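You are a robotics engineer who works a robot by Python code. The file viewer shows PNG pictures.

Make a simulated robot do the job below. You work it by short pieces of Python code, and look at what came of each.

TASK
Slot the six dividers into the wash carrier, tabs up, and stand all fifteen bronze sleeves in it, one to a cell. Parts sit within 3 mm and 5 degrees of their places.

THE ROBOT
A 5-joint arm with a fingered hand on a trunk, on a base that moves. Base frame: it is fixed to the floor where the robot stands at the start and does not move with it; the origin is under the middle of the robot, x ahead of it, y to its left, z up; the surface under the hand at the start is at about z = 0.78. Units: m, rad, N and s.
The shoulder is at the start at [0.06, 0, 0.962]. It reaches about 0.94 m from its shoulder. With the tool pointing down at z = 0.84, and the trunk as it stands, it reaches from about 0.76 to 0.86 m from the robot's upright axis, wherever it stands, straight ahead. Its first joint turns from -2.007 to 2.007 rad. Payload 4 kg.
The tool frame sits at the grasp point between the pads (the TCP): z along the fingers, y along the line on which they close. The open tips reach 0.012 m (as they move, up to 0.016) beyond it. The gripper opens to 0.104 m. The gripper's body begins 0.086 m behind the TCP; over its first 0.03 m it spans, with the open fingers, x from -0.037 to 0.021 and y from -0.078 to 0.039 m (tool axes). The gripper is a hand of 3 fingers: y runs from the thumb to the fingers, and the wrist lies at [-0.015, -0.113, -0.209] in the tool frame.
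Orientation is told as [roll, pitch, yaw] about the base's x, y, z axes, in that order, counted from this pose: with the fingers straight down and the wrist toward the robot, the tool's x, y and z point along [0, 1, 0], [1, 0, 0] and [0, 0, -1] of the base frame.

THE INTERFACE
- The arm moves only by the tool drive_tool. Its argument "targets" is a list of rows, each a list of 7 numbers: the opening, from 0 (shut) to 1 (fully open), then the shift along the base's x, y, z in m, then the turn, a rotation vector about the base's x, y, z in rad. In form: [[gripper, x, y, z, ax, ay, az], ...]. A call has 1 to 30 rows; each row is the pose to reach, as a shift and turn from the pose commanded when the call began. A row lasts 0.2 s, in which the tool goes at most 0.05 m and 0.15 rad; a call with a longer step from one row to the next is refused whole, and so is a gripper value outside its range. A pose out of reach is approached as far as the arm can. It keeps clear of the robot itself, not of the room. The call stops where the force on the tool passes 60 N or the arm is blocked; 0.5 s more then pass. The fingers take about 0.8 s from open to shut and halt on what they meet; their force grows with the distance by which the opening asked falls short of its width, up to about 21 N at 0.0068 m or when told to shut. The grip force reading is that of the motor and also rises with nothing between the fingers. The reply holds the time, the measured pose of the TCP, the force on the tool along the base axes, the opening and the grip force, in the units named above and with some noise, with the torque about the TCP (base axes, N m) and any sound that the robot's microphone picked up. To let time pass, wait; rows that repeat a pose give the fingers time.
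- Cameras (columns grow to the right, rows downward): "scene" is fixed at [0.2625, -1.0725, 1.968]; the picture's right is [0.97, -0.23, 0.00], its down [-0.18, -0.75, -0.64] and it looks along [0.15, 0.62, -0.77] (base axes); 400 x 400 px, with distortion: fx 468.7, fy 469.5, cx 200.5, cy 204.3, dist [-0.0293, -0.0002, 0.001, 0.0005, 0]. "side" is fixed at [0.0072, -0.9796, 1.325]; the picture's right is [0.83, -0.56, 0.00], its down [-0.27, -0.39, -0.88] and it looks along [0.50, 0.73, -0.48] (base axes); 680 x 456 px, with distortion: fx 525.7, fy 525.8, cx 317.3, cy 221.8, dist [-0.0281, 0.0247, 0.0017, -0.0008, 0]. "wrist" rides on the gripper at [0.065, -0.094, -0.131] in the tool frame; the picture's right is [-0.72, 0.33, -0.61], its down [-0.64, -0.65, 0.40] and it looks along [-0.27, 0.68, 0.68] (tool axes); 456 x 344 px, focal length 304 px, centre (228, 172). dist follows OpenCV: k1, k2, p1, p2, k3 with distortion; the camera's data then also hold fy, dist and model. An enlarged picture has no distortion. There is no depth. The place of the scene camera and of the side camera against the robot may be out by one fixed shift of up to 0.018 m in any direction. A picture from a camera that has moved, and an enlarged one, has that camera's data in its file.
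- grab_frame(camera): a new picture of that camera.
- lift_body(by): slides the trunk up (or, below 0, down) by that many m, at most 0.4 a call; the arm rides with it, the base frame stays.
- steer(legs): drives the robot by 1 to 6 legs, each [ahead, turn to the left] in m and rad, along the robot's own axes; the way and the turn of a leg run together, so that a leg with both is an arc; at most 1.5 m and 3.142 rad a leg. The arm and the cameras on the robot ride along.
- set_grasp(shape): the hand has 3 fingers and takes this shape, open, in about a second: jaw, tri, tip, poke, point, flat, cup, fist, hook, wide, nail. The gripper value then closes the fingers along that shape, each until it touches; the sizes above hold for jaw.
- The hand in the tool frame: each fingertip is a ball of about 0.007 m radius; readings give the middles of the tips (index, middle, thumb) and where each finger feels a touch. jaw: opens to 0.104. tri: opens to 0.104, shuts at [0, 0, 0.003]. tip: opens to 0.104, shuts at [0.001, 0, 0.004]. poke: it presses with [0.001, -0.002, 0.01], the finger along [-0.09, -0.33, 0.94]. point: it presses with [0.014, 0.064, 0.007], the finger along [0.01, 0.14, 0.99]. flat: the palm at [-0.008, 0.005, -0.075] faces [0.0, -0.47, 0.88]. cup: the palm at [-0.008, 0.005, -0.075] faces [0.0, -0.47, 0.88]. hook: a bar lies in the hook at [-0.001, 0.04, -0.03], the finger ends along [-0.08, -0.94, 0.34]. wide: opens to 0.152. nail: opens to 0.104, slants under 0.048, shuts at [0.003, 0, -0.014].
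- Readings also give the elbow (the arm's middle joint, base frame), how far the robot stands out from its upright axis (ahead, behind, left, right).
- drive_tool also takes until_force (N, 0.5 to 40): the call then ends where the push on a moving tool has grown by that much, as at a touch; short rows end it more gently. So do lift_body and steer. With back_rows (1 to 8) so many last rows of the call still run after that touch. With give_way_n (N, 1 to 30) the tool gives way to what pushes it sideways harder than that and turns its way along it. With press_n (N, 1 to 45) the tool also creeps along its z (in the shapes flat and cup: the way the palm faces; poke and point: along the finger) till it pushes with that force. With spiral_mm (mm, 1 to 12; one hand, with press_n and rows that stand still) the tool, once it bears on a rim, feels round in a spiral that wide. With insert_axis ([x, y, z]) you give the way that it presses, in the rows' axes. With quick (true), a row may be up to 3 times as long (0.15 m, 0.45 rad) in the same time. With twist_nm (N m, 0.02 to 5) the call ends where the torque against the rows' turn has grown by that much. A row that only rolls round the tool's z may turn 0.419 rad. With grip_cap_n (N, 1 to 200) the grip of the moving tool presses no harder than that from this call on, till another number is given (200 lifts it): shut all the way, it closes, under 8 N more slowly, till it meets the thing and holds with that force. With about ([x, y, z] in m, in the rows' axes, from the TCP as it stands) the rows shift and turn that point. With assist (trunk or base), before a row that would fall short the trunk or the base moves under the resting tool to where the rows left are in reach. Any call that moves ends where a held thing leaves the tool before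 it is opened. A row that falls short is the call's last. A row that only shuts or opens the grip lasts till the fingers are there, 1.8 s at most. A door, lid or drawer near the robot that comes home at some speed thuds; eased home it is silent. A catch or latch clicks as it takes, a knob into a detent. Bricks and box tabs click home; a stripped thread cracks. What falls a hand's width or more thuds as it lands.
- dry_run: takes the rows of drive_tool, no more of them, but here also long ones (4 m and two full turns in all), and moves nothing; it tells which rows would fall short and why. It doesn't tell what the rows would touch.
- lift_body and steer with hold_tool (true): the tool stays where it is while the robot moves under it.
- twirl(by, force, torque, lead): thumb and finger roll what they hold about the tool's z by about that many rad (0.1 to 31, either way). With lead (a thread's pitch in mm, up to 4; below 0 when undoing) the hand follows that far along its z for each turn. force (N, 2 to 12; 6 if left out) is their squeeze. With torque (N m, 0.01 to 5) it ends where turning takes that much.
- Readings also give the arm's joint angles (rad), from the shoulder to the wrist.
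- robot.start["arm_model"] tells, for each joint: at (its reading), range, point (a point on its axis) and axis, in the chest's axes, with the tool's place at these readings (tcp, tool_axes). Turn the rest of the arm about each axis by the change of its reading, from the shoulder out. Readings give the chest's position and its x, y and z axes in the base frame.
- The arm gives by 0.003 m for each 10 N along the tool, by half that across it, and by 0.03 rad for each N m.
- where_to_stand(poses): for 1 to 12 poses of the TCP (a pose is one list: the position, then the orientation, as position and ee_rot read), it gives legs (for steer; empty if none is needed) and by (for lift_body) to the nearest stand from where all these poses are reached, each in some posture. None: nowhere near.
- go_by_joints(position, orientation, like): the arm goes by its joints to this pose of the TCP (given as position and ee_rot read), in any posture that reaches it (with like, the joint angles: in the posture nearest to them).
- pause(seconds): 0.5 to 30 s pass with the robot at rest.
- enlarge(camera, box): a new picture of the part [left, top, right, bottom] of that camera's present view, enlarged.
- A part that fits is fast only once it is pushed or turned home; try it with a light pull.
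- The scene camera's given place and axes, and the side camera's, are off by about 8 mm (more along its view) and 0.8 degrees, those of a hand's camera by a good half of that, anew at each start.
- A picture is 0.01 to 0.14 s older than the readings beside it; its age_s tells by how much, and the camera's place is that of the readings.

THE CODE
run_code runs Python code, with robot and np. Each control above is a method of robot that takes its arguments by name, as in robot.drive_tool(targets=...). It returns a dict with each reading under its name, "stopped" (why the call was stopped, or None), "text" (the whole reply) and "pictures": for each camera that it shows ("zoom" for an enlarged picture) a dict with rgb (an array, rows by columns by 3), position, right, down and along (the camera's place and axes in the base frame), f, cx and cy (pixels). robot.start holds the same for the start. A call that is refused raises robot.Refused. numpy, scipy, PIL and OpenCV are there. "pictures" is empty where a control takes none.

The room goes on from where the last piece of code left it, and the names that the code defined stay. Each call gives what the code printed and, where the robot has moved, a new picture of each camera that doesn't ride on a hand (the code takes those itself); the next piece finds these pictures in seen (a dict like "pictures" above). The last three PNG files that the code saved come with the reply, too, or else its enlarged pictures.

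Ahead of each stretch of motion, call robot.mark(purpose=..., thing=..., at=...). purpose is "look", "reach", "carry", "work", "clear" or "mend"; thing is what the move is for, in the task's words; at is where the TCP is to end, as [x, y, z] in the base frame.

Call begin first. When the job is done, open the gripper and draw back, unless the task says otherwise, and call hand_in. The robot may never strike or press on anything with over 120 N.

Request:
begin()

```text
The code runs in /workdir/runs/start0.
time: 0.0
position: [0.56, 0.3732, 1.0194]
ee_rot: [0.009, 0.0, 0.605]
wrist_force: [0.5, -0.8, -0.6]
moment: [0.01, 0.0, 0.0]
grip_width: 0.1036
grip_force: 0.1
shape: jaw
fingertips: [[0.0061, 0.0575, 0.0029], [-0.0109, 0.0593, 0.0035], [-0.0005, -0.0594, 0.0022]]
joint angles: [-0.616, 0.361, 0.0, 1.419, 0.0, 0.714, 0.014]
elbow: [0.188, 0.0929, 1.2663]
trunk travel left (down, up): [-0.475, 0.515]
robot x, y, heading: [0.002, 0.0026, -0.002]
stands out: [0.634, 0.286, 0.422, 0.326]
chest position: [0.0001, 0.0007, 0.962]
chest axes: [[1.0, 0.0, 0.0], [0.0, 1.0, -0.0002], [0.0, 0.0002, 1.0]]
at 0 s; pictures: scene, side
```

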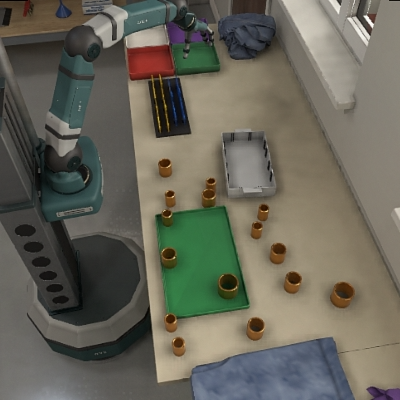

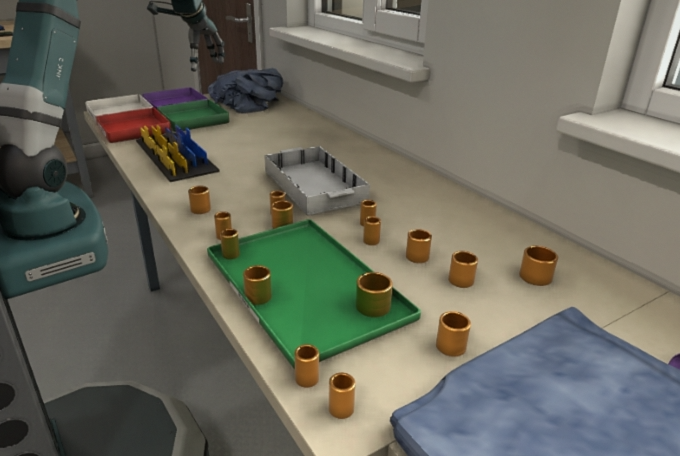

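```python
import json
print({k:(v if k!='pictures' else None) for k,v in robot.start.items()})
for k,v in robot.start['pictures'].items():
    print(k,{a:b for a,b in v.items() if a!='rgb'})
from PIL import Image
def sv(p,name):
    Image.fromarray(np.asarray(p['rgb']).astype(np.uint8)).save(name)
r=robot.enlarge(camera='scene',box=[135,65,205,145]); z1=r['pictures']['zoom']; sv(z1,'a.png'); print({a:b for a,b in z1.items() if a!='rgb'}, z1['rgb'].shape)
r=robot.enlarge(camera='scene',box=[210,120,290,205]); z2=r['pictures']['zoom']; sv(z2,'b.png')
r=robot.enlarge(camera='side',box=[125,110,235,190]); z3=r['pictures']['zoom']; sv(z3,'c.png')
```

```text
{'stopped': None, 'text': 'time: 0.0\nposition: [0.56, 0.3732, 1.0194]\nee_rot: [0.009, 0.0, 0.605]\nwrist_force: [0.5, -0.8, -0.6]\nmoment: [0.01, 0.0, 0.0]\ngrip_width: 0.1036\ngrip_force: 0.1\nshape: jaw\nfingertips: [[0.0061, 0.0575, 0.0029], [-0.0109, 0.0593, 0.0035], [-0.0005, -0.0594, 0.0022]]\njoint angles: [-0.616, 0.361, 0.0, 1.419, 0.0, 0.714, 0.014]\nelbow: [0.188, 0.0929, 1.2663]\ntrunk travel left (down, up): [-0.475, 0.515]\nrobot x, y, heading: [0.002, 0.0026, -0.002]\nstands out: [0.634, 0.286, 0.422, 0.326]\nchest position: [0.0001, 0.0007, 0.962]\nchest axes: [[1.0, 0.0, 0.0], [0.0, 1.0, -0.0002], [0.0, 0.0002, 1.0]]', 'time': 0.0, 'position': [0.56, 0.3732, 1.0194], 'ee_rot': [0.009, 0.0, 0.605], 'wrist_force': [0.5, -0.8, -0.6], 'moment': [0.01, 0.0, 0.0], 'grip_width': 0.1036, 'grip_force': 0.1, 'shape': 'jaw', 'fingertips': [[0.0061, 0.0575, 0.0029], [-0.0109, 0.0593, 0.0035], [-0.0005, -0.0594, 0.0022]], 'joint angles': [-0.616, 0.361, 0.0, 1.419, 0.0, 0.714, 0.014], 'elbow': [0.188, 0.0929, 1.2663], 'trunk travel left (down, up)': [-0.475, 0.515], 'robot x, y, heading': [0.002, 0.0026, -0.002], 'stands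 out': [0.634, 0.286, 0.422, 0.326], 'chest position': [0.0001, 0.0007, 0.962], 'chest axes': [[1.0, 0.0, 0.0], [0.0, 1.0, -0.0002], [0.0, 0.0002, 1.0]], 'pictures': None, 'arm_model': {'at': [-0.61645, 0.36198, 0.0, 1.41948, 0.0, 0.71436, 0.01344], 'range': [[-1.95477, 1.95477], [-0.31416, 2.70526], [0.0, 0.0], [0.03491, 2.56563], [0.0, 0.0], [-2.00713, 2.00713], [-3.00197, 3.00197]], 'point': [[0.06, -0.0001, -0.0999], [0.06, -0.0002, 0.0001], [0.0894, 0.0207, 0.0953], [0.1865, 0.0895, 0.3042], [0.2834, 0.1582, 0.3171], [0.4759, 0.2945, 0.2667], [0.5102, 0.3189, 0.2108]], 'axis': [[0.0, 0.0002, -1.0], [-0.5782, 0.8159, 0.0001], [0.0, 0.0, 0.0], [-0.5782, 0.8159, 0.0001], [0.0, 0.0, 0.0], [-0.5782, 0.8159, 0.0001], [0.4911, 0.3481, -0.7985]], 'slides': [False, False, False, False, False, False, False], 'tcp': [0.5596, 0.373, 0.0576], 'tool_axes': [[-0.5694, 0.822, 0.0082], [0.822, 0.5694, 0.0001], [-0.0046, 0.0068, -1.0]]}}
scene {'position': array([ 0.2625, -1.0725,  1.968 ]), 'right': array([ 0.9723, -0.2335,  0.    ]), 'down': array([-0.1799, -0.749 , -0.6377]), 'along': array([ 0.1489,  0.6201, -0.7703]), 'f': 468.7, 'cx': 200.5, 'cy': 204.3, 'fy': 469.5, 'dist': array([-0.0293, -0.0002,  0.001 ,  0.0005,  0.    ]), 'model': 'radial', 'age_s': 0.128}
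wrist {'position': array([0.4451, 0.3724, 1.1507]), 'right': array([ 0.6809, -0.4093,  0.6074]), 'down': array([-0.1733, -0.8958, -0.4093]), 'along': array([ 0.7116,  0.1734, -0.6808]), 'f': 303.6, 'cx': 228.0, 'cy': 172.0, 'age_s': 0.123}
side {'position': array([ 0.0072, -0.9796,  1.325 ]), 'right': array([ 0.826 , -0.5636,  0.    ]), 'down': array([-0.2686, -0.3936, -0.8791]), 'along': array([ 0.4955,  0.7262, -0.4766]), 'f': 525.7, 'cx': 317.3, 'cy': 221.8, 'fy': 525.8, 'dist': array([-0.0281,  0.0247,  0.0017, -0.0008,  0.    ]), 'model': 'radial', 'age_s': 0.113}
{'position': array([ 0.2625, -1.0725,  1.968 ]), 'right': array([ 0.9723, -0.2335,  0.    ]), 'down': array([-0.1799, -0.749 , -0.6377]), 'along': array([ 0.1489,  0.6201, -0.7703]), 'f': 2332.2, 'cx': 352.3, 'cy': 694.7, 'age_s': 0.128} (400, 400, 3)
at 0 s; pictures: a.png, b.png, c.png
```

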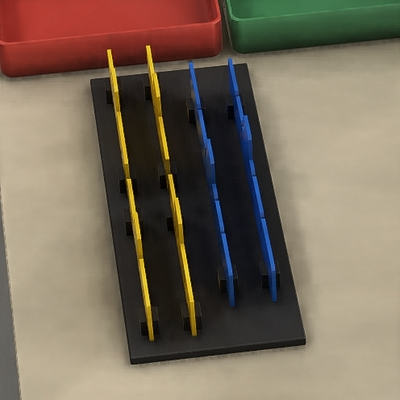

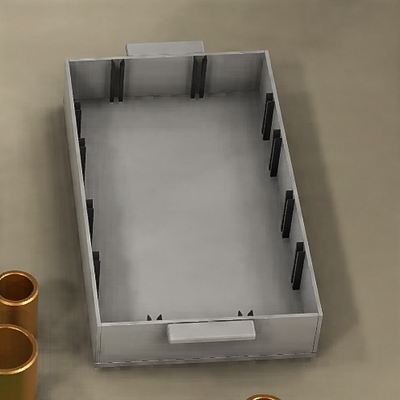

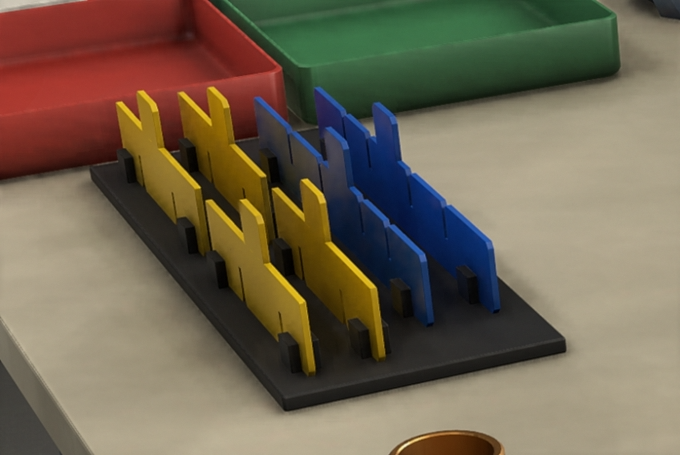

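```python
r=robot.enlarge(camera='side',box=[255,135,380,219]); z4=r['pictures']['zoom']; sv(z4,'a.png')
r=robot.enlarge(camera='side',box=[175,175,395,322]); z5=r['pictures']['zoom']; sv(z5,'b.png')
r=robot.enlarge(camera='scene',box=[145,150,365,370]); z6=r['pictures']['zoom']; sv(z6,'c.png')
sv(robot.start['pictures']['wrist'],'w0.png')
```

```text
at 0 s; pictures: b.png, c.png, w0.png
```

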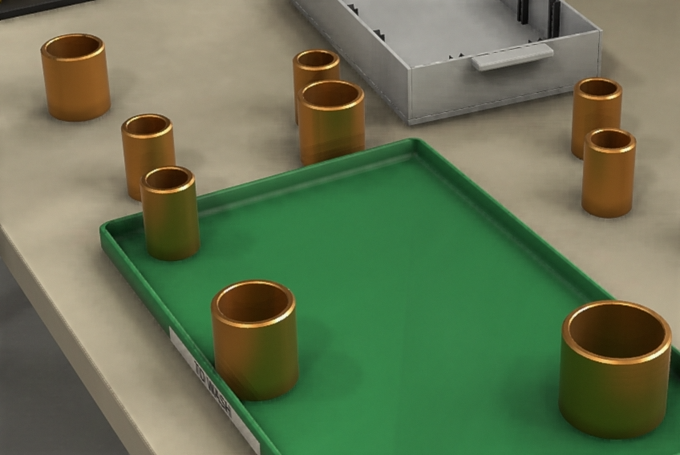

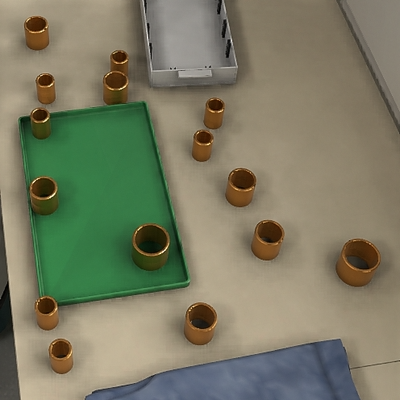

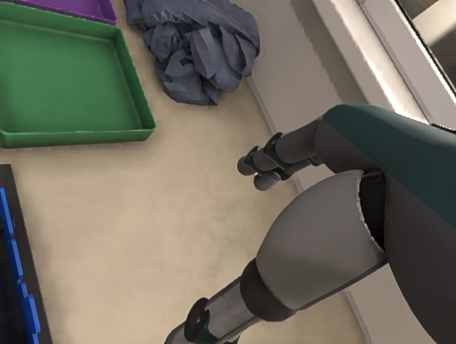

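View /workdir/runs/start0/w0.png

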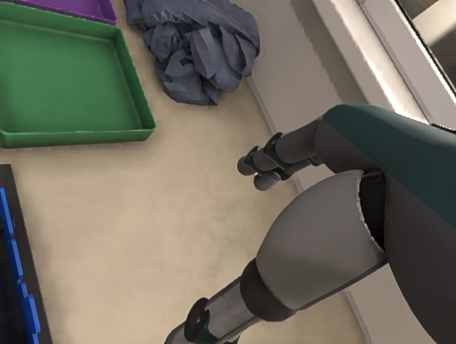

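```python
import cv2
from scipy.spatial.transform import Rotation as Rot
from scipy.optimize import least_squares
np.set_printoptions(precision=4,suppress=True,linewidth=160)
def camR(p): 
    M=np.array([p['right'],p['down'],p['along']],float)
    u,s,vt=np.linalg.svd(M); return u@vt
def proj(p,X):
    X=np.atleast_2d(np.array(X,float)); c=(X-np.array(p['position']))@camR(p).T
    x=c[:,0]/c[:,2]; y=c[:,1]/c[:,2]
    if 'dist' in p:
        k1,k2,p1,p2,k3=p['dist']; r2=x*x+y*y; rad=1+k1*r2+k2*r2**2+k3*r2**3
        x,y=x*rad+2*p1*x*y+p2*(r2+2*x*x), y*rad+p1*(r2+2*y*y)+2*p2*x*y
    return np.stack([p['f']*x+p['cx'],p.get('fy',p['f'])*y+p['cy']],1)
def ray(p,uv):
    uv=np.atleast_2d(np.array(uv,float))
    if 'dist' in p:
        K=np.array([[p['f'],0,p['cx']],[0,p.get('fy',p['f']),p['cy']],[0,0,1]])
        xy=cv2.undistortPoints(uv.reshape(-1,1,2),K,np.array(p['dist'])).reshape(-1,2)
    else: xy=(uv-[p['cx'],p['cy']])/p['f']
    d=np.c_[xy,np.ones(len(xy))]@camR(p); return d/np.linalg.norm(d,axis=1)[:,None]
def onz(p,uv,z):
    d=ray(p,uv); o=np.array(p['position']); return o+d*((z-o[2])/d[:,2])[:,None]
def tri(obs):
    A=np.zeros((3,3));b=np.zeros(3)
    for p,uv in obs:
        d=ray(p,uv)[0];M=np.eye(3)-np.outer(d,d);A+=M;b+=M@np.array(p['position'])
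    X=np.linalg.solve(A,b)
    return X,[np.linalg.norm(np.cross(X-np.array(p['position']),ray(p,uv)[0])) for p,uv in obs]
def zoom(cam,box):
    return robot.enlarge(camera=cam,box=[int(b) for b in box])['pictures']['zoom']
def up(p,name,s=2,crop=None,grid=0):
    im=np.asarray(p['rgb'] if isinstance(p,dict) else p).astype(np.uint8)
    x0=y0=0
    if crop is not None:
        x0,y0,x1,y1=crop; im=im[y0:y1,x0:x1]
    im=cv2.resize(im,None,fx=s,fy=s,interpolation=cv2.INTER_CUBIC)
    if grid:
        im=im.copy()
        for gx in range((x0//grid+1)*grid,x0+im.shape[1]//s,grid):
            X=int((gx-x0+.5)*s); cv2.line(im,(X,0),(X,8),(255,255,255),1); cv2.putText(im,str(gx),(X-12,20),0,0.4,(255,255,255),1)
        for gy in range((y0//grid+1)*grid,y0+im.shape[0]//s,grid):
            Y=int((gy-y0+.5)*s); cv2.line(im,(0,Y),(8,Y),(255,255,255),1); cv2.putText(im,str(gy),(10,Y+4),0,0.4,(255,255,255),1)
    Image.fromarray(im).save(name)
S0=robot.start['pictures']['scene'];D0=robot.start['pictures']['side'];W0=robot.start['pictures']['wrist']
print('table edge',onz(S0,[[157,381],[143,240],[126,80],[332,140],[392,270]],0.78))
print('table edge side',onz(D0,[[318,455],[200,278],[85,115]],0.78))
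print('rack',onz(z1,[[91,79],[246,64],[305,339],[131,357]],0.786))
print('rack',onz(z3,[[90,166],[566,339],[285,398]],0.786))
print('carrier',onz(z2,[[66,58],[267,51],[323,315],[99,324]],0.825))
zr=zoom('side',[130,115,230,185]); 
up(z3,'a.png',2); up(z4,'b.png',2); up(z2,'c.png',2)
```

```text
table edge [[ 0.2511 -0.6507  0.78  ]
 [ 0.2855 -0.2139  0.78  ]
 [ 0.3447  0.6209  0.78  ]
 [ 1.0407  0.0714  0.78  ]
 [ 0.9848 -0.4935  0.78  ]]
table edge side [[ 0.2443 -0.6338  0.78  ]
 [ 0.2769 -0.2059  0.78  ]
 [ 0.3446  0.9621  0.78  ]]
rack [[0.4342 0.5848 0.786 ]
 [0.5655 0.575  0.786 ]
 [0.5376 0.2254 0.786 ]
 [0.4067 0.2363 0.786 ]]
rack [[0.4095 0.5902 0.786 ]
 [0.5183 0.2265 0.786 ]
 [0.3856 0.235  0.786 ]]
carrier [[ 0.6372  0.1596  0.825 ]
 [ 0.7905  0.131   0.825 ]
 [ 0.7413 -0.1385  0.825 ]
 [ 0.5878 -0.1102  0.825 ]]
at 0 s; pictures: a.png, b.png, c.png
```

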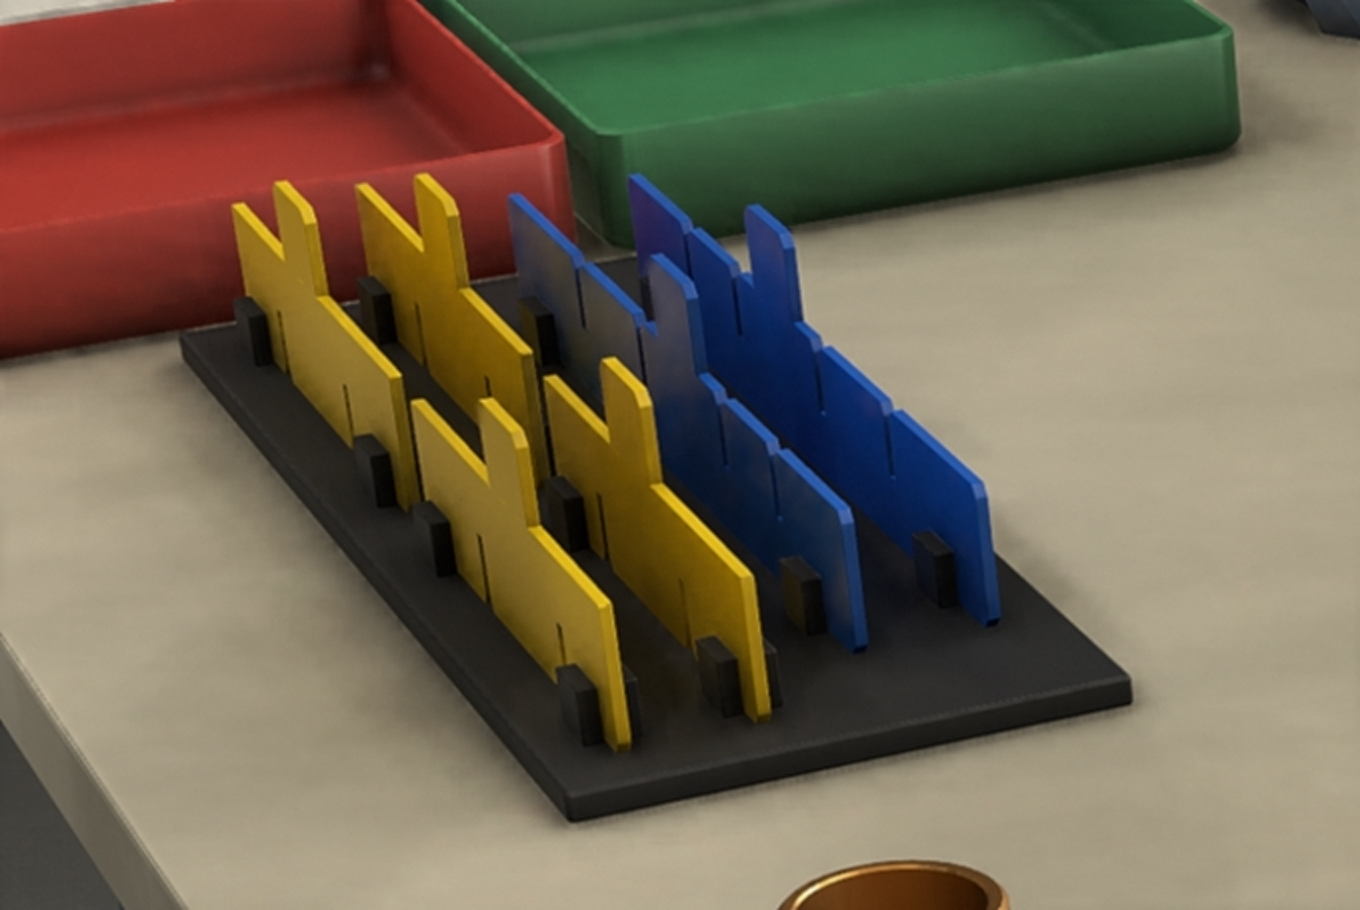

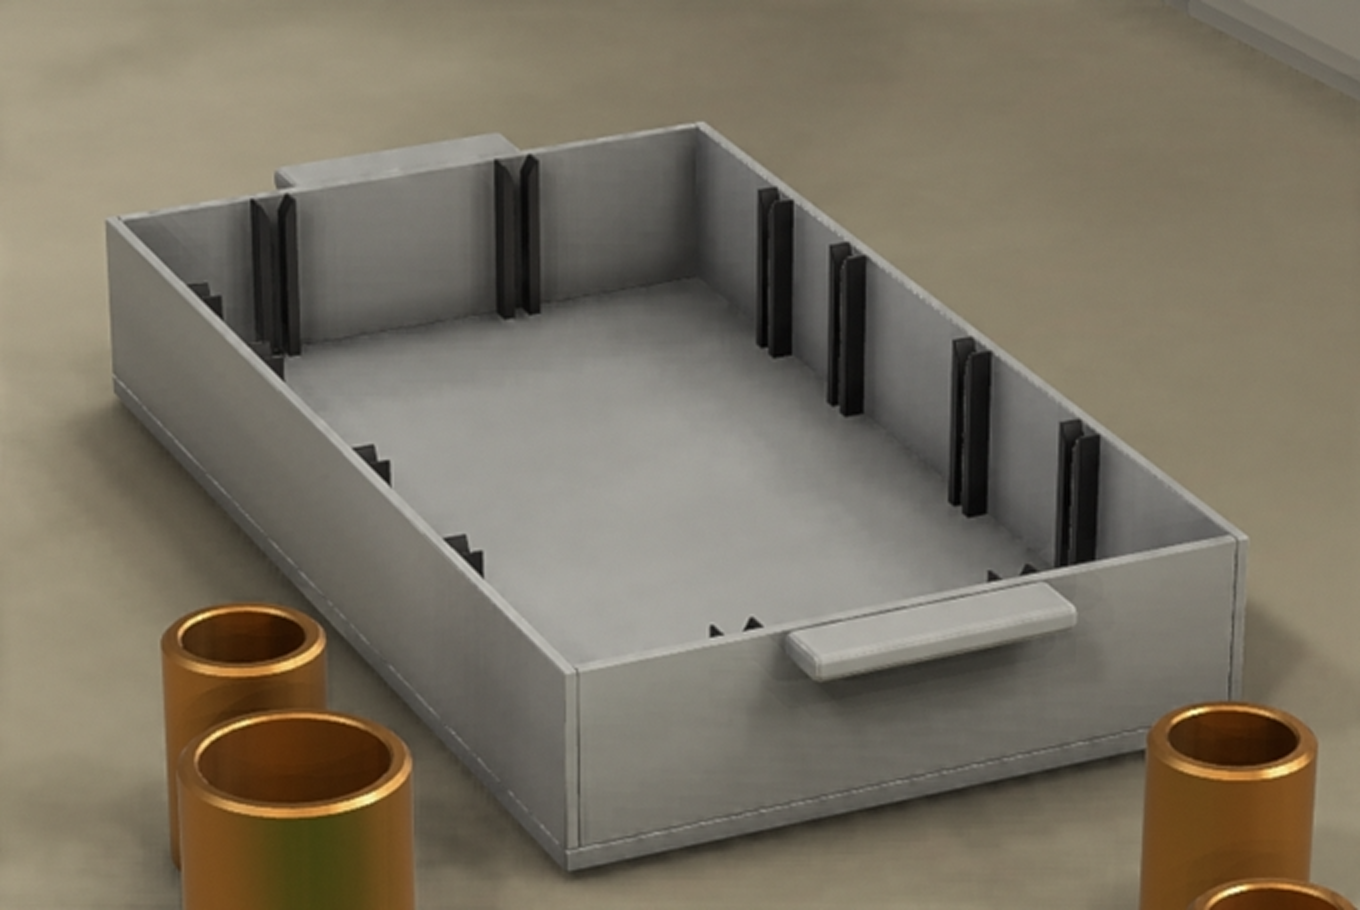

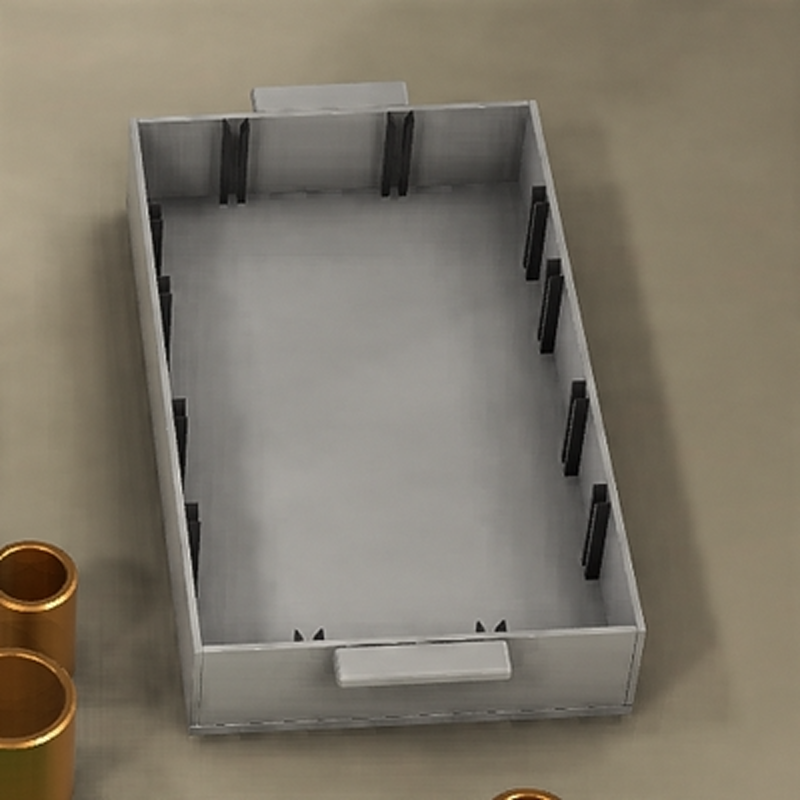

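```python
zh1=zoom('scene',[160,0,226,66]); zh2=zoom('side',[150,0,262,75])
R0=robot.start
def toolR(ee):
    B=np.array([[0,1,0],[1,0,0],[0,0,-1]],float).T
    return Rot.from_euler('xyz',ee).as_matrix()@B
Rt=toolR(R0['ee_rot']); print(Rt.T)
tips=np.array(R0['fingertips'])@Rt.T+R0['position']; print(tips)
print(proj(zh1,tips)*2,proj(zh2,tips)*2)
up(zh1,'a.png',2);up(zh2,'b.png',2);up(z1,'c.png',3)
```

```text
[[-0.5687  0.8225  0.009 ]
 [ 0.8225  0.5688  0.    ]
 [-0.0051  0.0074 -1.    ]]
[[0.6038 0.4109 1.0166]
 [0.615  0.398  1.0158]
 [0.5114 0.339  1.0172]]
[[443.0314 595.5448]
 [488.6271 616.1872]
 [192.439  767.7401]] [[758.2931 783.2323]
 [826.7728 790.6333]
 [501.0534 889.983 ]]
at 0 s; pictures: a.png, b.png, c.png
```

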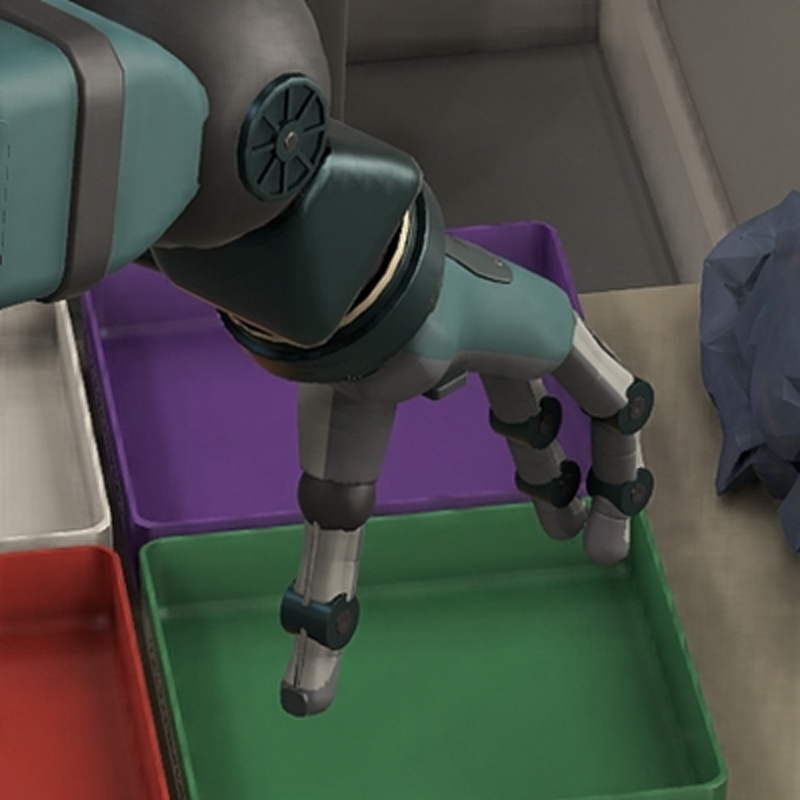

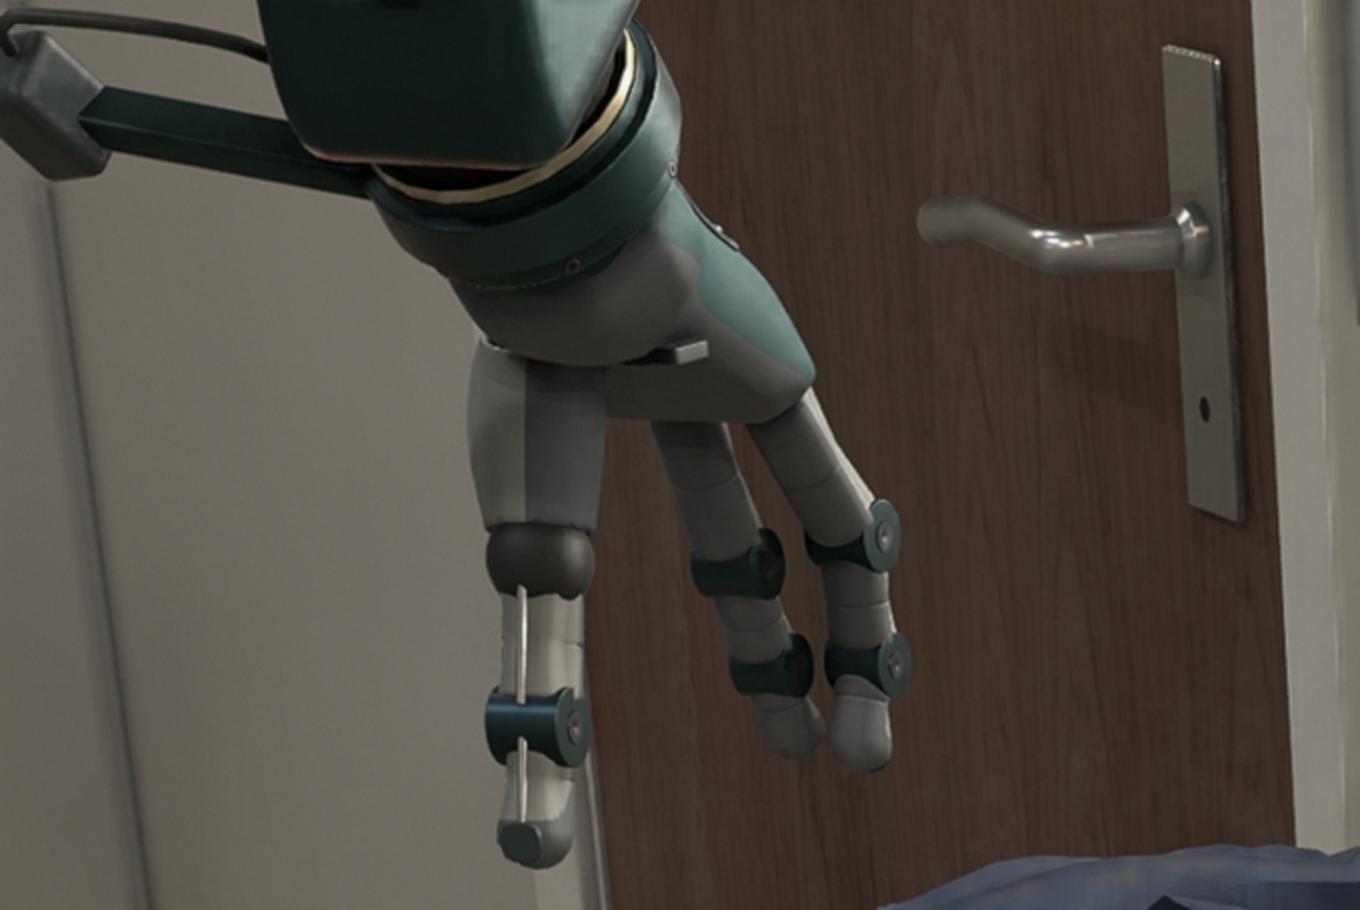

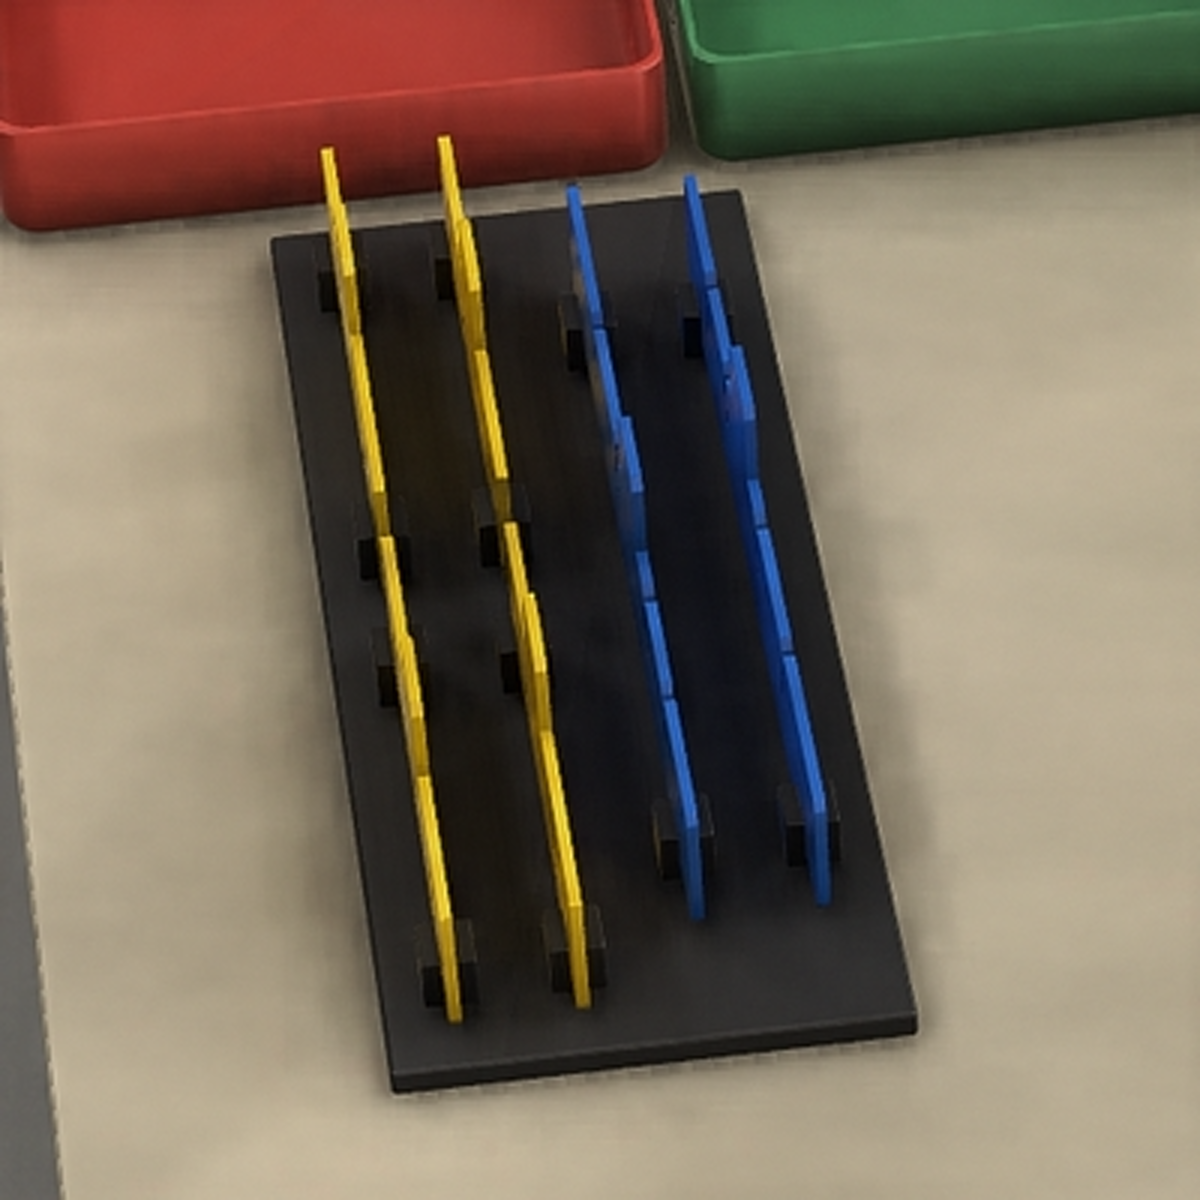

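```python
def corr(p,c):
    # c: 3 shift (base), 3 rotvec (base) for a fixed camera
    q=dict(p); Rm=Rot.from_rotvec(c[3:6]).as_matrix(); M=camR(p)@Rm.T
    q['position']=np.array(p['position'])+c[:3]; q['right'],q['down'],q['along']=M; return q
def fr(x,y,a,loc,z0=0):
    loc=np.atleast_2d(np.array(loc,float)); c,s=np.cos(a),np.sin(a)
    return np.c_[x+c*loc[:,0]-s*loc[:,1],y+s*loc[:,0]+c*loc[:,1],z0+loc[:,2]]
class BA:
    def __init__(s): s.v={}; s.pr={}; s.obs=[]
    def add(s,n,v,sig=None):
        s.v[n]=np.atleast_1d(np.array(v,float)).copy()
        if sig is not None: s.pr[n]=(s.v[n].copy(),np.array(sig,float))
    def unpack(s,x):
        P={};i=0
        for n,v in s.v.items(): P[n]=x[i:i+len(v)]; i+=len(v)
        return P
    def res(s,x,split=False):
        P=s.unpack(x); out=[np.ravel(f(P)) for n,f in s.obs]
        if split: return out
        return np.concatenate(out+[(P[n]-m)/g for n,(m,g) in s.pr.items()])
    def solve(s,show=True,loss='linear'):
        x0=np.concatenate(list(s.v.values())); r=least_squares(s.res,x0,x_scale='jac',loss=loss)
        P=s.unpack(r.x); s.v={k:v.copy() for k,v in P.items()}
        try: s.sd=s.unpack(np.sqrt(np.diag(np.linalg.pinv(r.jac.T@r.jac))))
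        except Exception: s.sd=None
        if show:
            for (n,f),o in zip(s.obs,s.res(r.x,True)): print(n,'rms %.2f max %.2f'%(np.sqrt(np.mean(o**2)),np.abs(o).max()))
        return s.v
def cam(P,name,p):
    c=P[name].copy(); c[:3]+=P['shift']; return corr(p,c)
ba=BA()
ba.add('shift',[0,0,0],0.010); ba.add('scene',np.zeros(6),[.007]*3+[.012]*3); ba.add('side',np.zeros(6),[.007]*3+[.012]*3)
ba.add('z0',[0.78],0.005); ba.add('car',[0.66,0.0,-0.18,0.155,0.275,0.045]); ba.add('rack',[0.46,0.4,-0.08,0.13,0.35,0.006])
def ob(name,cn,p,uv,s,fn,sig=1.0):
    uv=np.array(uv,float)/s
    ba.obs.append((name,lambda P:(proj(cam(P,cn,p),fn(P))-uv)/sig))
def box(P,n,sg):
    x,y,a,W,L,H=P[n]; return fr(x,y,a,np.array(sg,float)*[W/2,L/2,H],P['z0'][0])
tips0=tips.copy()
ob('tips sc','scene',zh1,[[563,517],[607,540],[308,690]],2,lambda P:tips0,1.5)
ob('tips sd','side',zh2,[[795,728],[862,741],[535,835]],2,lambda P:tips0,1.5)
ob('car sc','scene',z2,[[131,119],[535,100],[645,628],[194,649],[190,735],[633,712]],2,lambda P:box(P,'car',[[-1,1,1],[1,1,1],[1,-1,1],[-1,-1,1],[-1,-1,0],[1,-1,0]]),0.7)
ob('car sd','side',z4,[[106,220],[702,122],[1249,538],[567,675],[568,870],[114,392]],2,lambda P:box(P,'car',[[-1,1,1],[1,1,1],[1,-1,1],[-1,-1,1],[-1,-1,0],[-1,1,0]]),0.7)
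ob('rack sc','scene',z1,[[271,238],[738,189],[917,1015],[392,1075],[393,1093]],3,lambda P:box(P,'rack',[[-1,1,1],[1,1,1],[1,-1,1],[-1,-1,1],[-1,-1,0]]),0.7)
ob('rack sd','side',z3,[[180,335],[1131,677],[567,797],[569,821],[1132,701]],2,lambda P:box(P,'rack',[[-1,1,1],[1,-1,1],[-1,-1,1],[-1,-1,0],[1,-1,0]]),0.7)
P=ba.solve()
for k in P: print(k,P[k],ba.sd[k])
```

```text
tips sc rms 0.32 max 0.51
tips sd rms 0.62 max 1.07
car sc rms 0.78 max 1.28
car sd rms 0.40 max 0.79
rack sc rms 0.34 max 0.61
rack sd rms 0.42 max 0.83
shift [-0.0014 -0.001  -0.0072] [0.0066 0.008  0.0062]
scene [ 0.0001 -0.0035 -0.0029 -0.0037  0.0113  0.0172] [0.0051 0.0052 0.0058 0.0043 0.002  0.0045]
side [-0.0007  0.003  -0.0006 -0.0014  0.0029  0.0038] [0.0049 0.0049 0.0048 0.0021 0.0014 0.0045]
z0 [0.7834] [0.0015]
car [ 0.6489 -0.0109 -0.1639  0.1542  0.2681  0.0436] [0.0021 0.0024 0.0047 0.0009 0.0016 0.0004]
rack [ 0.4426  0.3738 -0.0624  0.1299  0.3428  0.0058] [0.0009 0.0022 0.0046 0.0007 0.0027 0.0003]
at 0 s; pictures: none, as the robot has not moved
```

```python
P=ba.v
def C(name,p): return cam(ba.v,name,p)
def toloc(n,X):
    x,y,a=ba.v[n][:3]; X=np.atleast_2d(X); c,s=np.cos(a),np.sin(a); d=X-[x,y,ba.v['z0'][0]]
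    return np.c_[c*d[:,0]+s*d[:,1],-s*d[:,0]+c*d[:,1],d[:,2]]
pairs={'Y1':((449,921),(606,605)),'Y2':((575,906),(747,575)),'Y3':((378,492),(396,378)),'Y4':((501,478),(526,352)),'B1':((691,824),(848,517)),'B2':((817,811),(981,489)),
'Y1f':((386,538),(417,401)),'Y2f':((511,523),(550,377)),'Y3f':((327,149),(238,205)),'Y4f':((444,137),(362,185)),'B1f':((573,186),(515,196)),'B2f':((690,176),(636,176))}
for k,(a,b) in pairs.items():
    X,e=tri([(C('scene',z1),np.array(a)/3),(C('side',z3),np.array(b)/2)]); print(k,toloc('rack',X)[0]*1000,np.round(e[0]*1000,1))
def rect(p,fn,ur,vr,res=0.0002):
    us=np.arange(ur[0],ur[1],res); vs=np.arange(vr[1],vr[0],-res)
    U,V=np.meshgrid(us,vs); uv=proj(p,fn(U.ravel(),V.ravel()))-0.5
    im=cv2.remap(np.asarray(p['rgb']).astype(np.uint8),uv[:,0].reshape(U.shape).astype(np.float32),uv[:,1].reshape(U.shape).astype(np.float32),cv2.INTER_CUBIC)
    for u in np.arange(np.ceil(ur[0]*100),ur[1]*100):
        X=int((u/100-ur[0])/res); cv2.line(im,(X,0),(X,6),(255,255,255),1)
        if u%2==0: cv2.putText(im,'%d'%(u*10),(X-12,18),0,0.38,(255,255,255),1)
    for v in np.arange(np.ceil(vr[0]*100),vr[1]*100):
        Y=int((vr[1]-v/100)/res); cv2.line(im,(0,Y),(6,Y),(255,255,255),1)
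        if v%2==0: cv2.putText(im,'%d'%(v*10),(8,Y+4),0,0.38,(255,255,255),1)
    return im
x,y,a=P['rack'][:3]
ims=[rect(C('side',z3),lambda U,V:fr(x,y,a,np.c_[np.full_like(U,xx-0.0015),U,V],P['z0'][0]),(-0.18,0.18),(0,0.08),0.00025) for xx in (-0.048,-0.016,0.016,0.048)]
Image.fromarray(np.vstack(ims)).save('a.png')
x,y,a=P['car'][:3]
im1=rect(C('side',z4),lambda U,V:fr(x,y,a,np.c_[V,U,np.full_like(U,0.043)],P['z0'][0]),(-0.16,0.16),(-0.09,0.09),0.00025)
im2=rect(C('scene',z2),lambda U,V:fr(x,y,a,np.c_[V,U,np.full_like(U,0.043)],P['z0'][0]),(-0.16,0.16),(-0.09,0.09),0.00025)
Image.fromarray(np.vstack([im1,im2])).save('b.png')
```

```text
Y1 [ -47.0038 -158.94     42.2146] 0.5
Y2 [ -16.0761 -160.2218   43.382 ] 0.2
Y3 [-47.736    8.1391  42.1057] 0.2
Y4 [-16.141    7.7543  42.8374] 0.0
B1 [  15.7468 -133.0334   41.5093] 0.1
B2 [  46.7317 -134.6644   42.6214] 0.0
Y1f [-47.693  -10.8076  42.2453] 0.0
Y2f [-15.5201  -9.5491  41.7951] 0.0
Y3f [-47.473  157.7787  41.9862] 0.1
Y4f [-15.6176 157.7896  41.9624] 0.2
B1f [ 16.5473 130.8353  41.2455] 0.3
B2f [ 48.0909 129.2042  41.7673] 0.3
at 0 s; pictures: a.png, b.png
```

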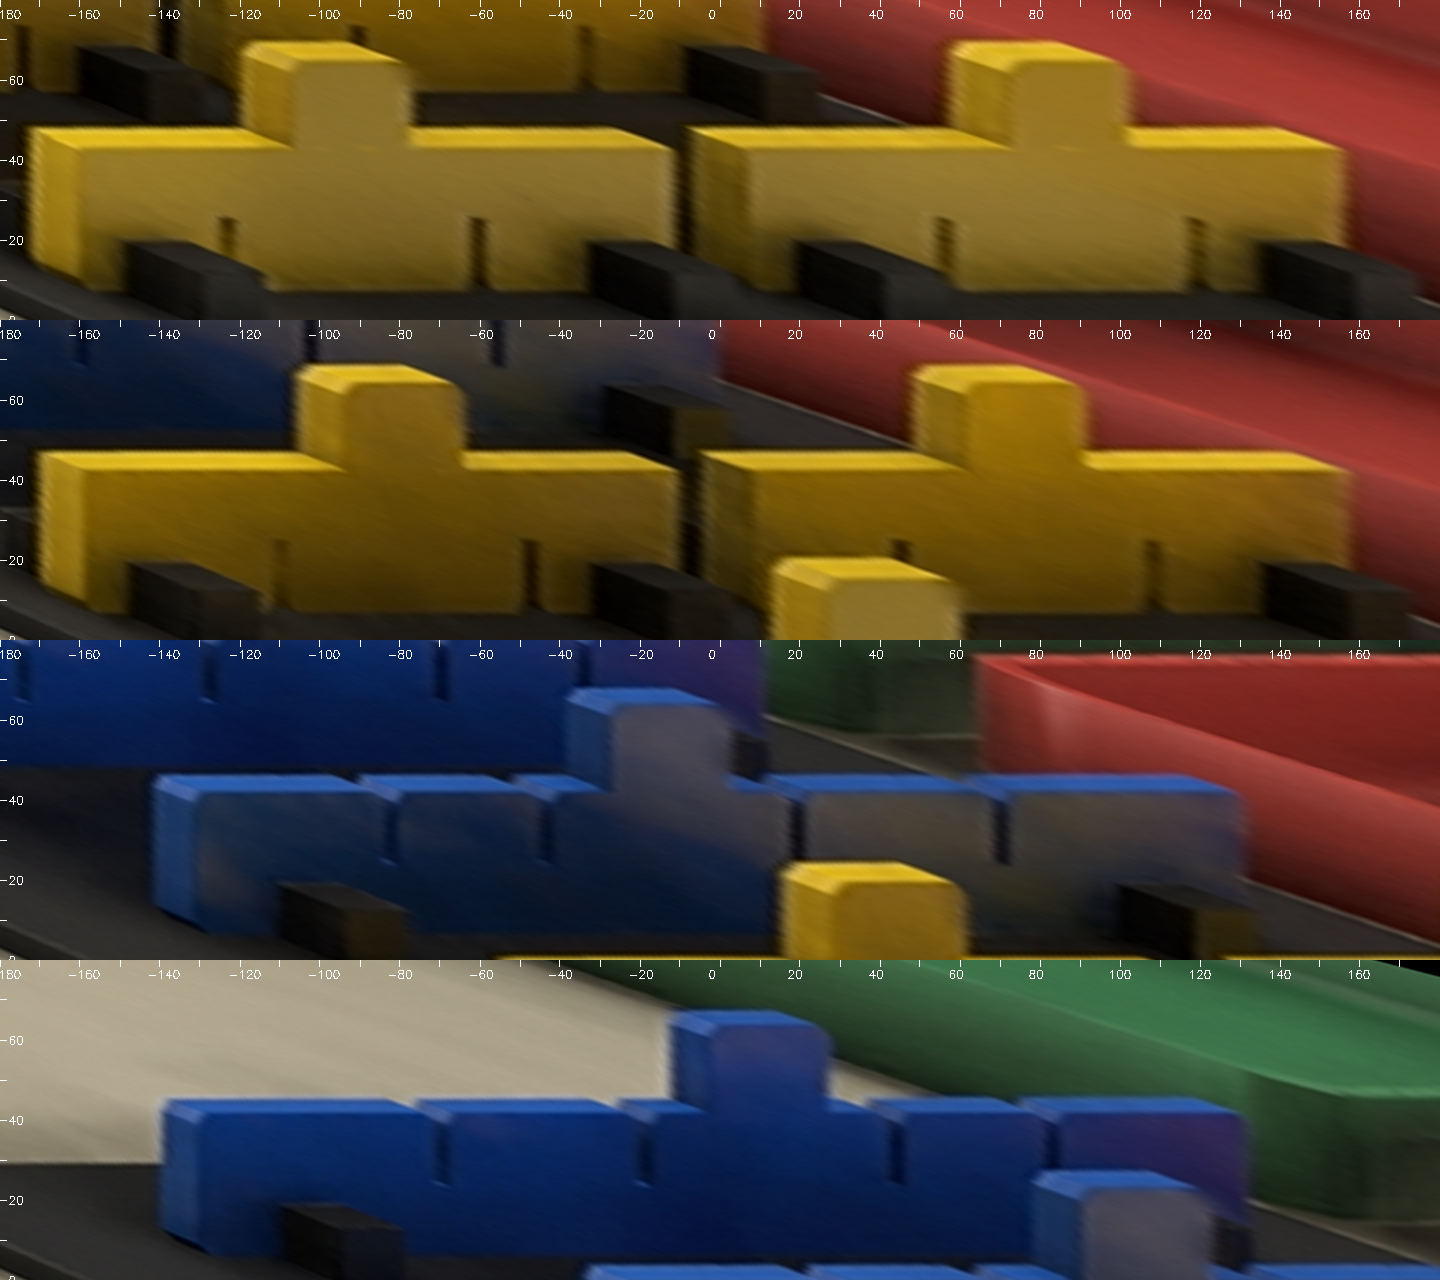

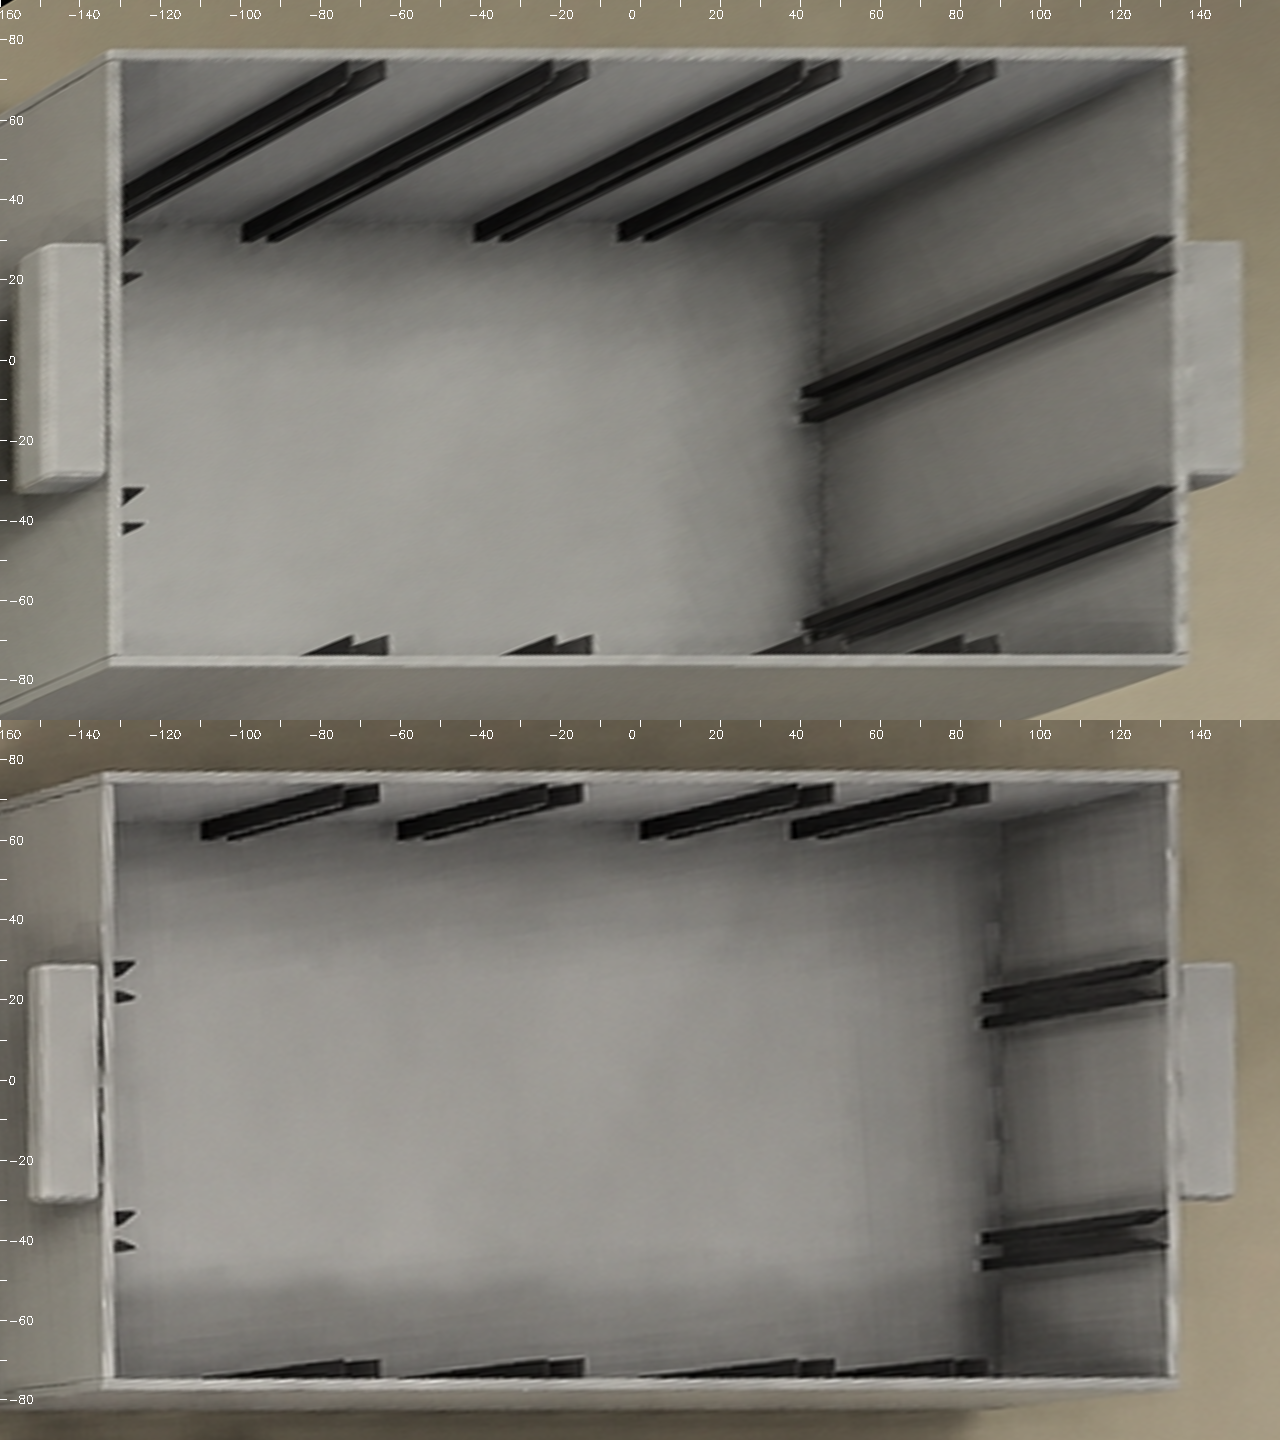

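```python
# rough top centres in the scene picture (z6) 
tops6=[(36,24),(119,56),(45,80),(115,79),(40,114),(214,104),(202,136),(43,186),(241,177),(268,229),(150,237),(359,252),(200,313),(46,305),(60,347)]
slv=onz(C('scene',z6),tops6,0.7834+0.045); print(slv)
SZ=[]
for i,X in enumerate(slv):
    c=X-[0,0,0.022]
    u=proj(C('scene',S0),c)[0]; a=zoom('scene',[np.clip(u[0]-33,0,334),u[1]-33 if u[1]<367 else 334,np.clip(u[0]-33,0,334)+66,(u[1]-33 if u[1]<367 else 334)+66])
    u=proj(C('side',D0),c)[0]; y0=min(u[1]-38,380); b=zoom('side',[u[0]-57,y0,u[0]+57,y0+76])
    SZ.append((a,b))
def tile(ims,n):
    h,w=ims[0].shape[:2]; ims=list(ims)+[np.zeros_like(ims[0])]*((-len(ims))%n)
    return np.vstack([np.hstack(ims[i:i+n]) for i in range(0,len(ims),n)])
Image.fromarray(tile([a['rgb'][80:320,80:320] for a,b in SZ],5).astype(np.uint8)).save('a.png')
Image.fromarray(tile([b['rgb'][60:400,190:490] for a,b in SZ],5).astype(np.uint8)).save('b.png')
print('leg',onz(C('side',D0),[[152,290]],0.0))
print('edge',onz(C('scene',S0),[[157,381],[143,240],[126,80]],0.7834),onz(C('side',D0),[[318,455],[200,278],[85,115]],0.7834))
zb=zoom('scene',[0,130,260,390]); up(zb,'c.png',2)
```

```text
[[ 0.3721  0.0293  0.8284]
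 [ 0.5038 -0.0835  0.8284]
 [ 0.3643 -0.1094  0.8284]
 [ 0.4844 -0.1348  0.8284]
 [ 0.3426 -0.1823  0.8284]
 [ 0.6365 -0.2277  0.8284]
 [ 0.5967 -0.2886  0.8284]
 [ 0.3221 -0.3271  0.8284]
 [ 0.6337 -0.3809  0.8284]
 [ 0.6433 -0.4809  0.8284]
 [ 0.4644 -0.4543  0.8284]
 [ 0.7623 -0.5485  0.8284]
 [ 0.5026 -0.5896  0.8284]
 [ 0.2907 -0.5288  0.8284]
 [ 0.2985 -0.5951  0.8284]]
leg [[0.4398 0.9178 0.    ]]
edge [[ 0.2296 -0.6651  0.7834]
 [ 0.2562 -0.2346  0.7834]
 [ 0.3003  0.5842  0.7834]] [[ 0.2339 -0.6395  0.7834]
 [ 0.2639 -0.2222  0.7834]
 [ 0.3246  0.9115  0.7834]]
at 0 s; pictures: a.png, b.png, c.png
```

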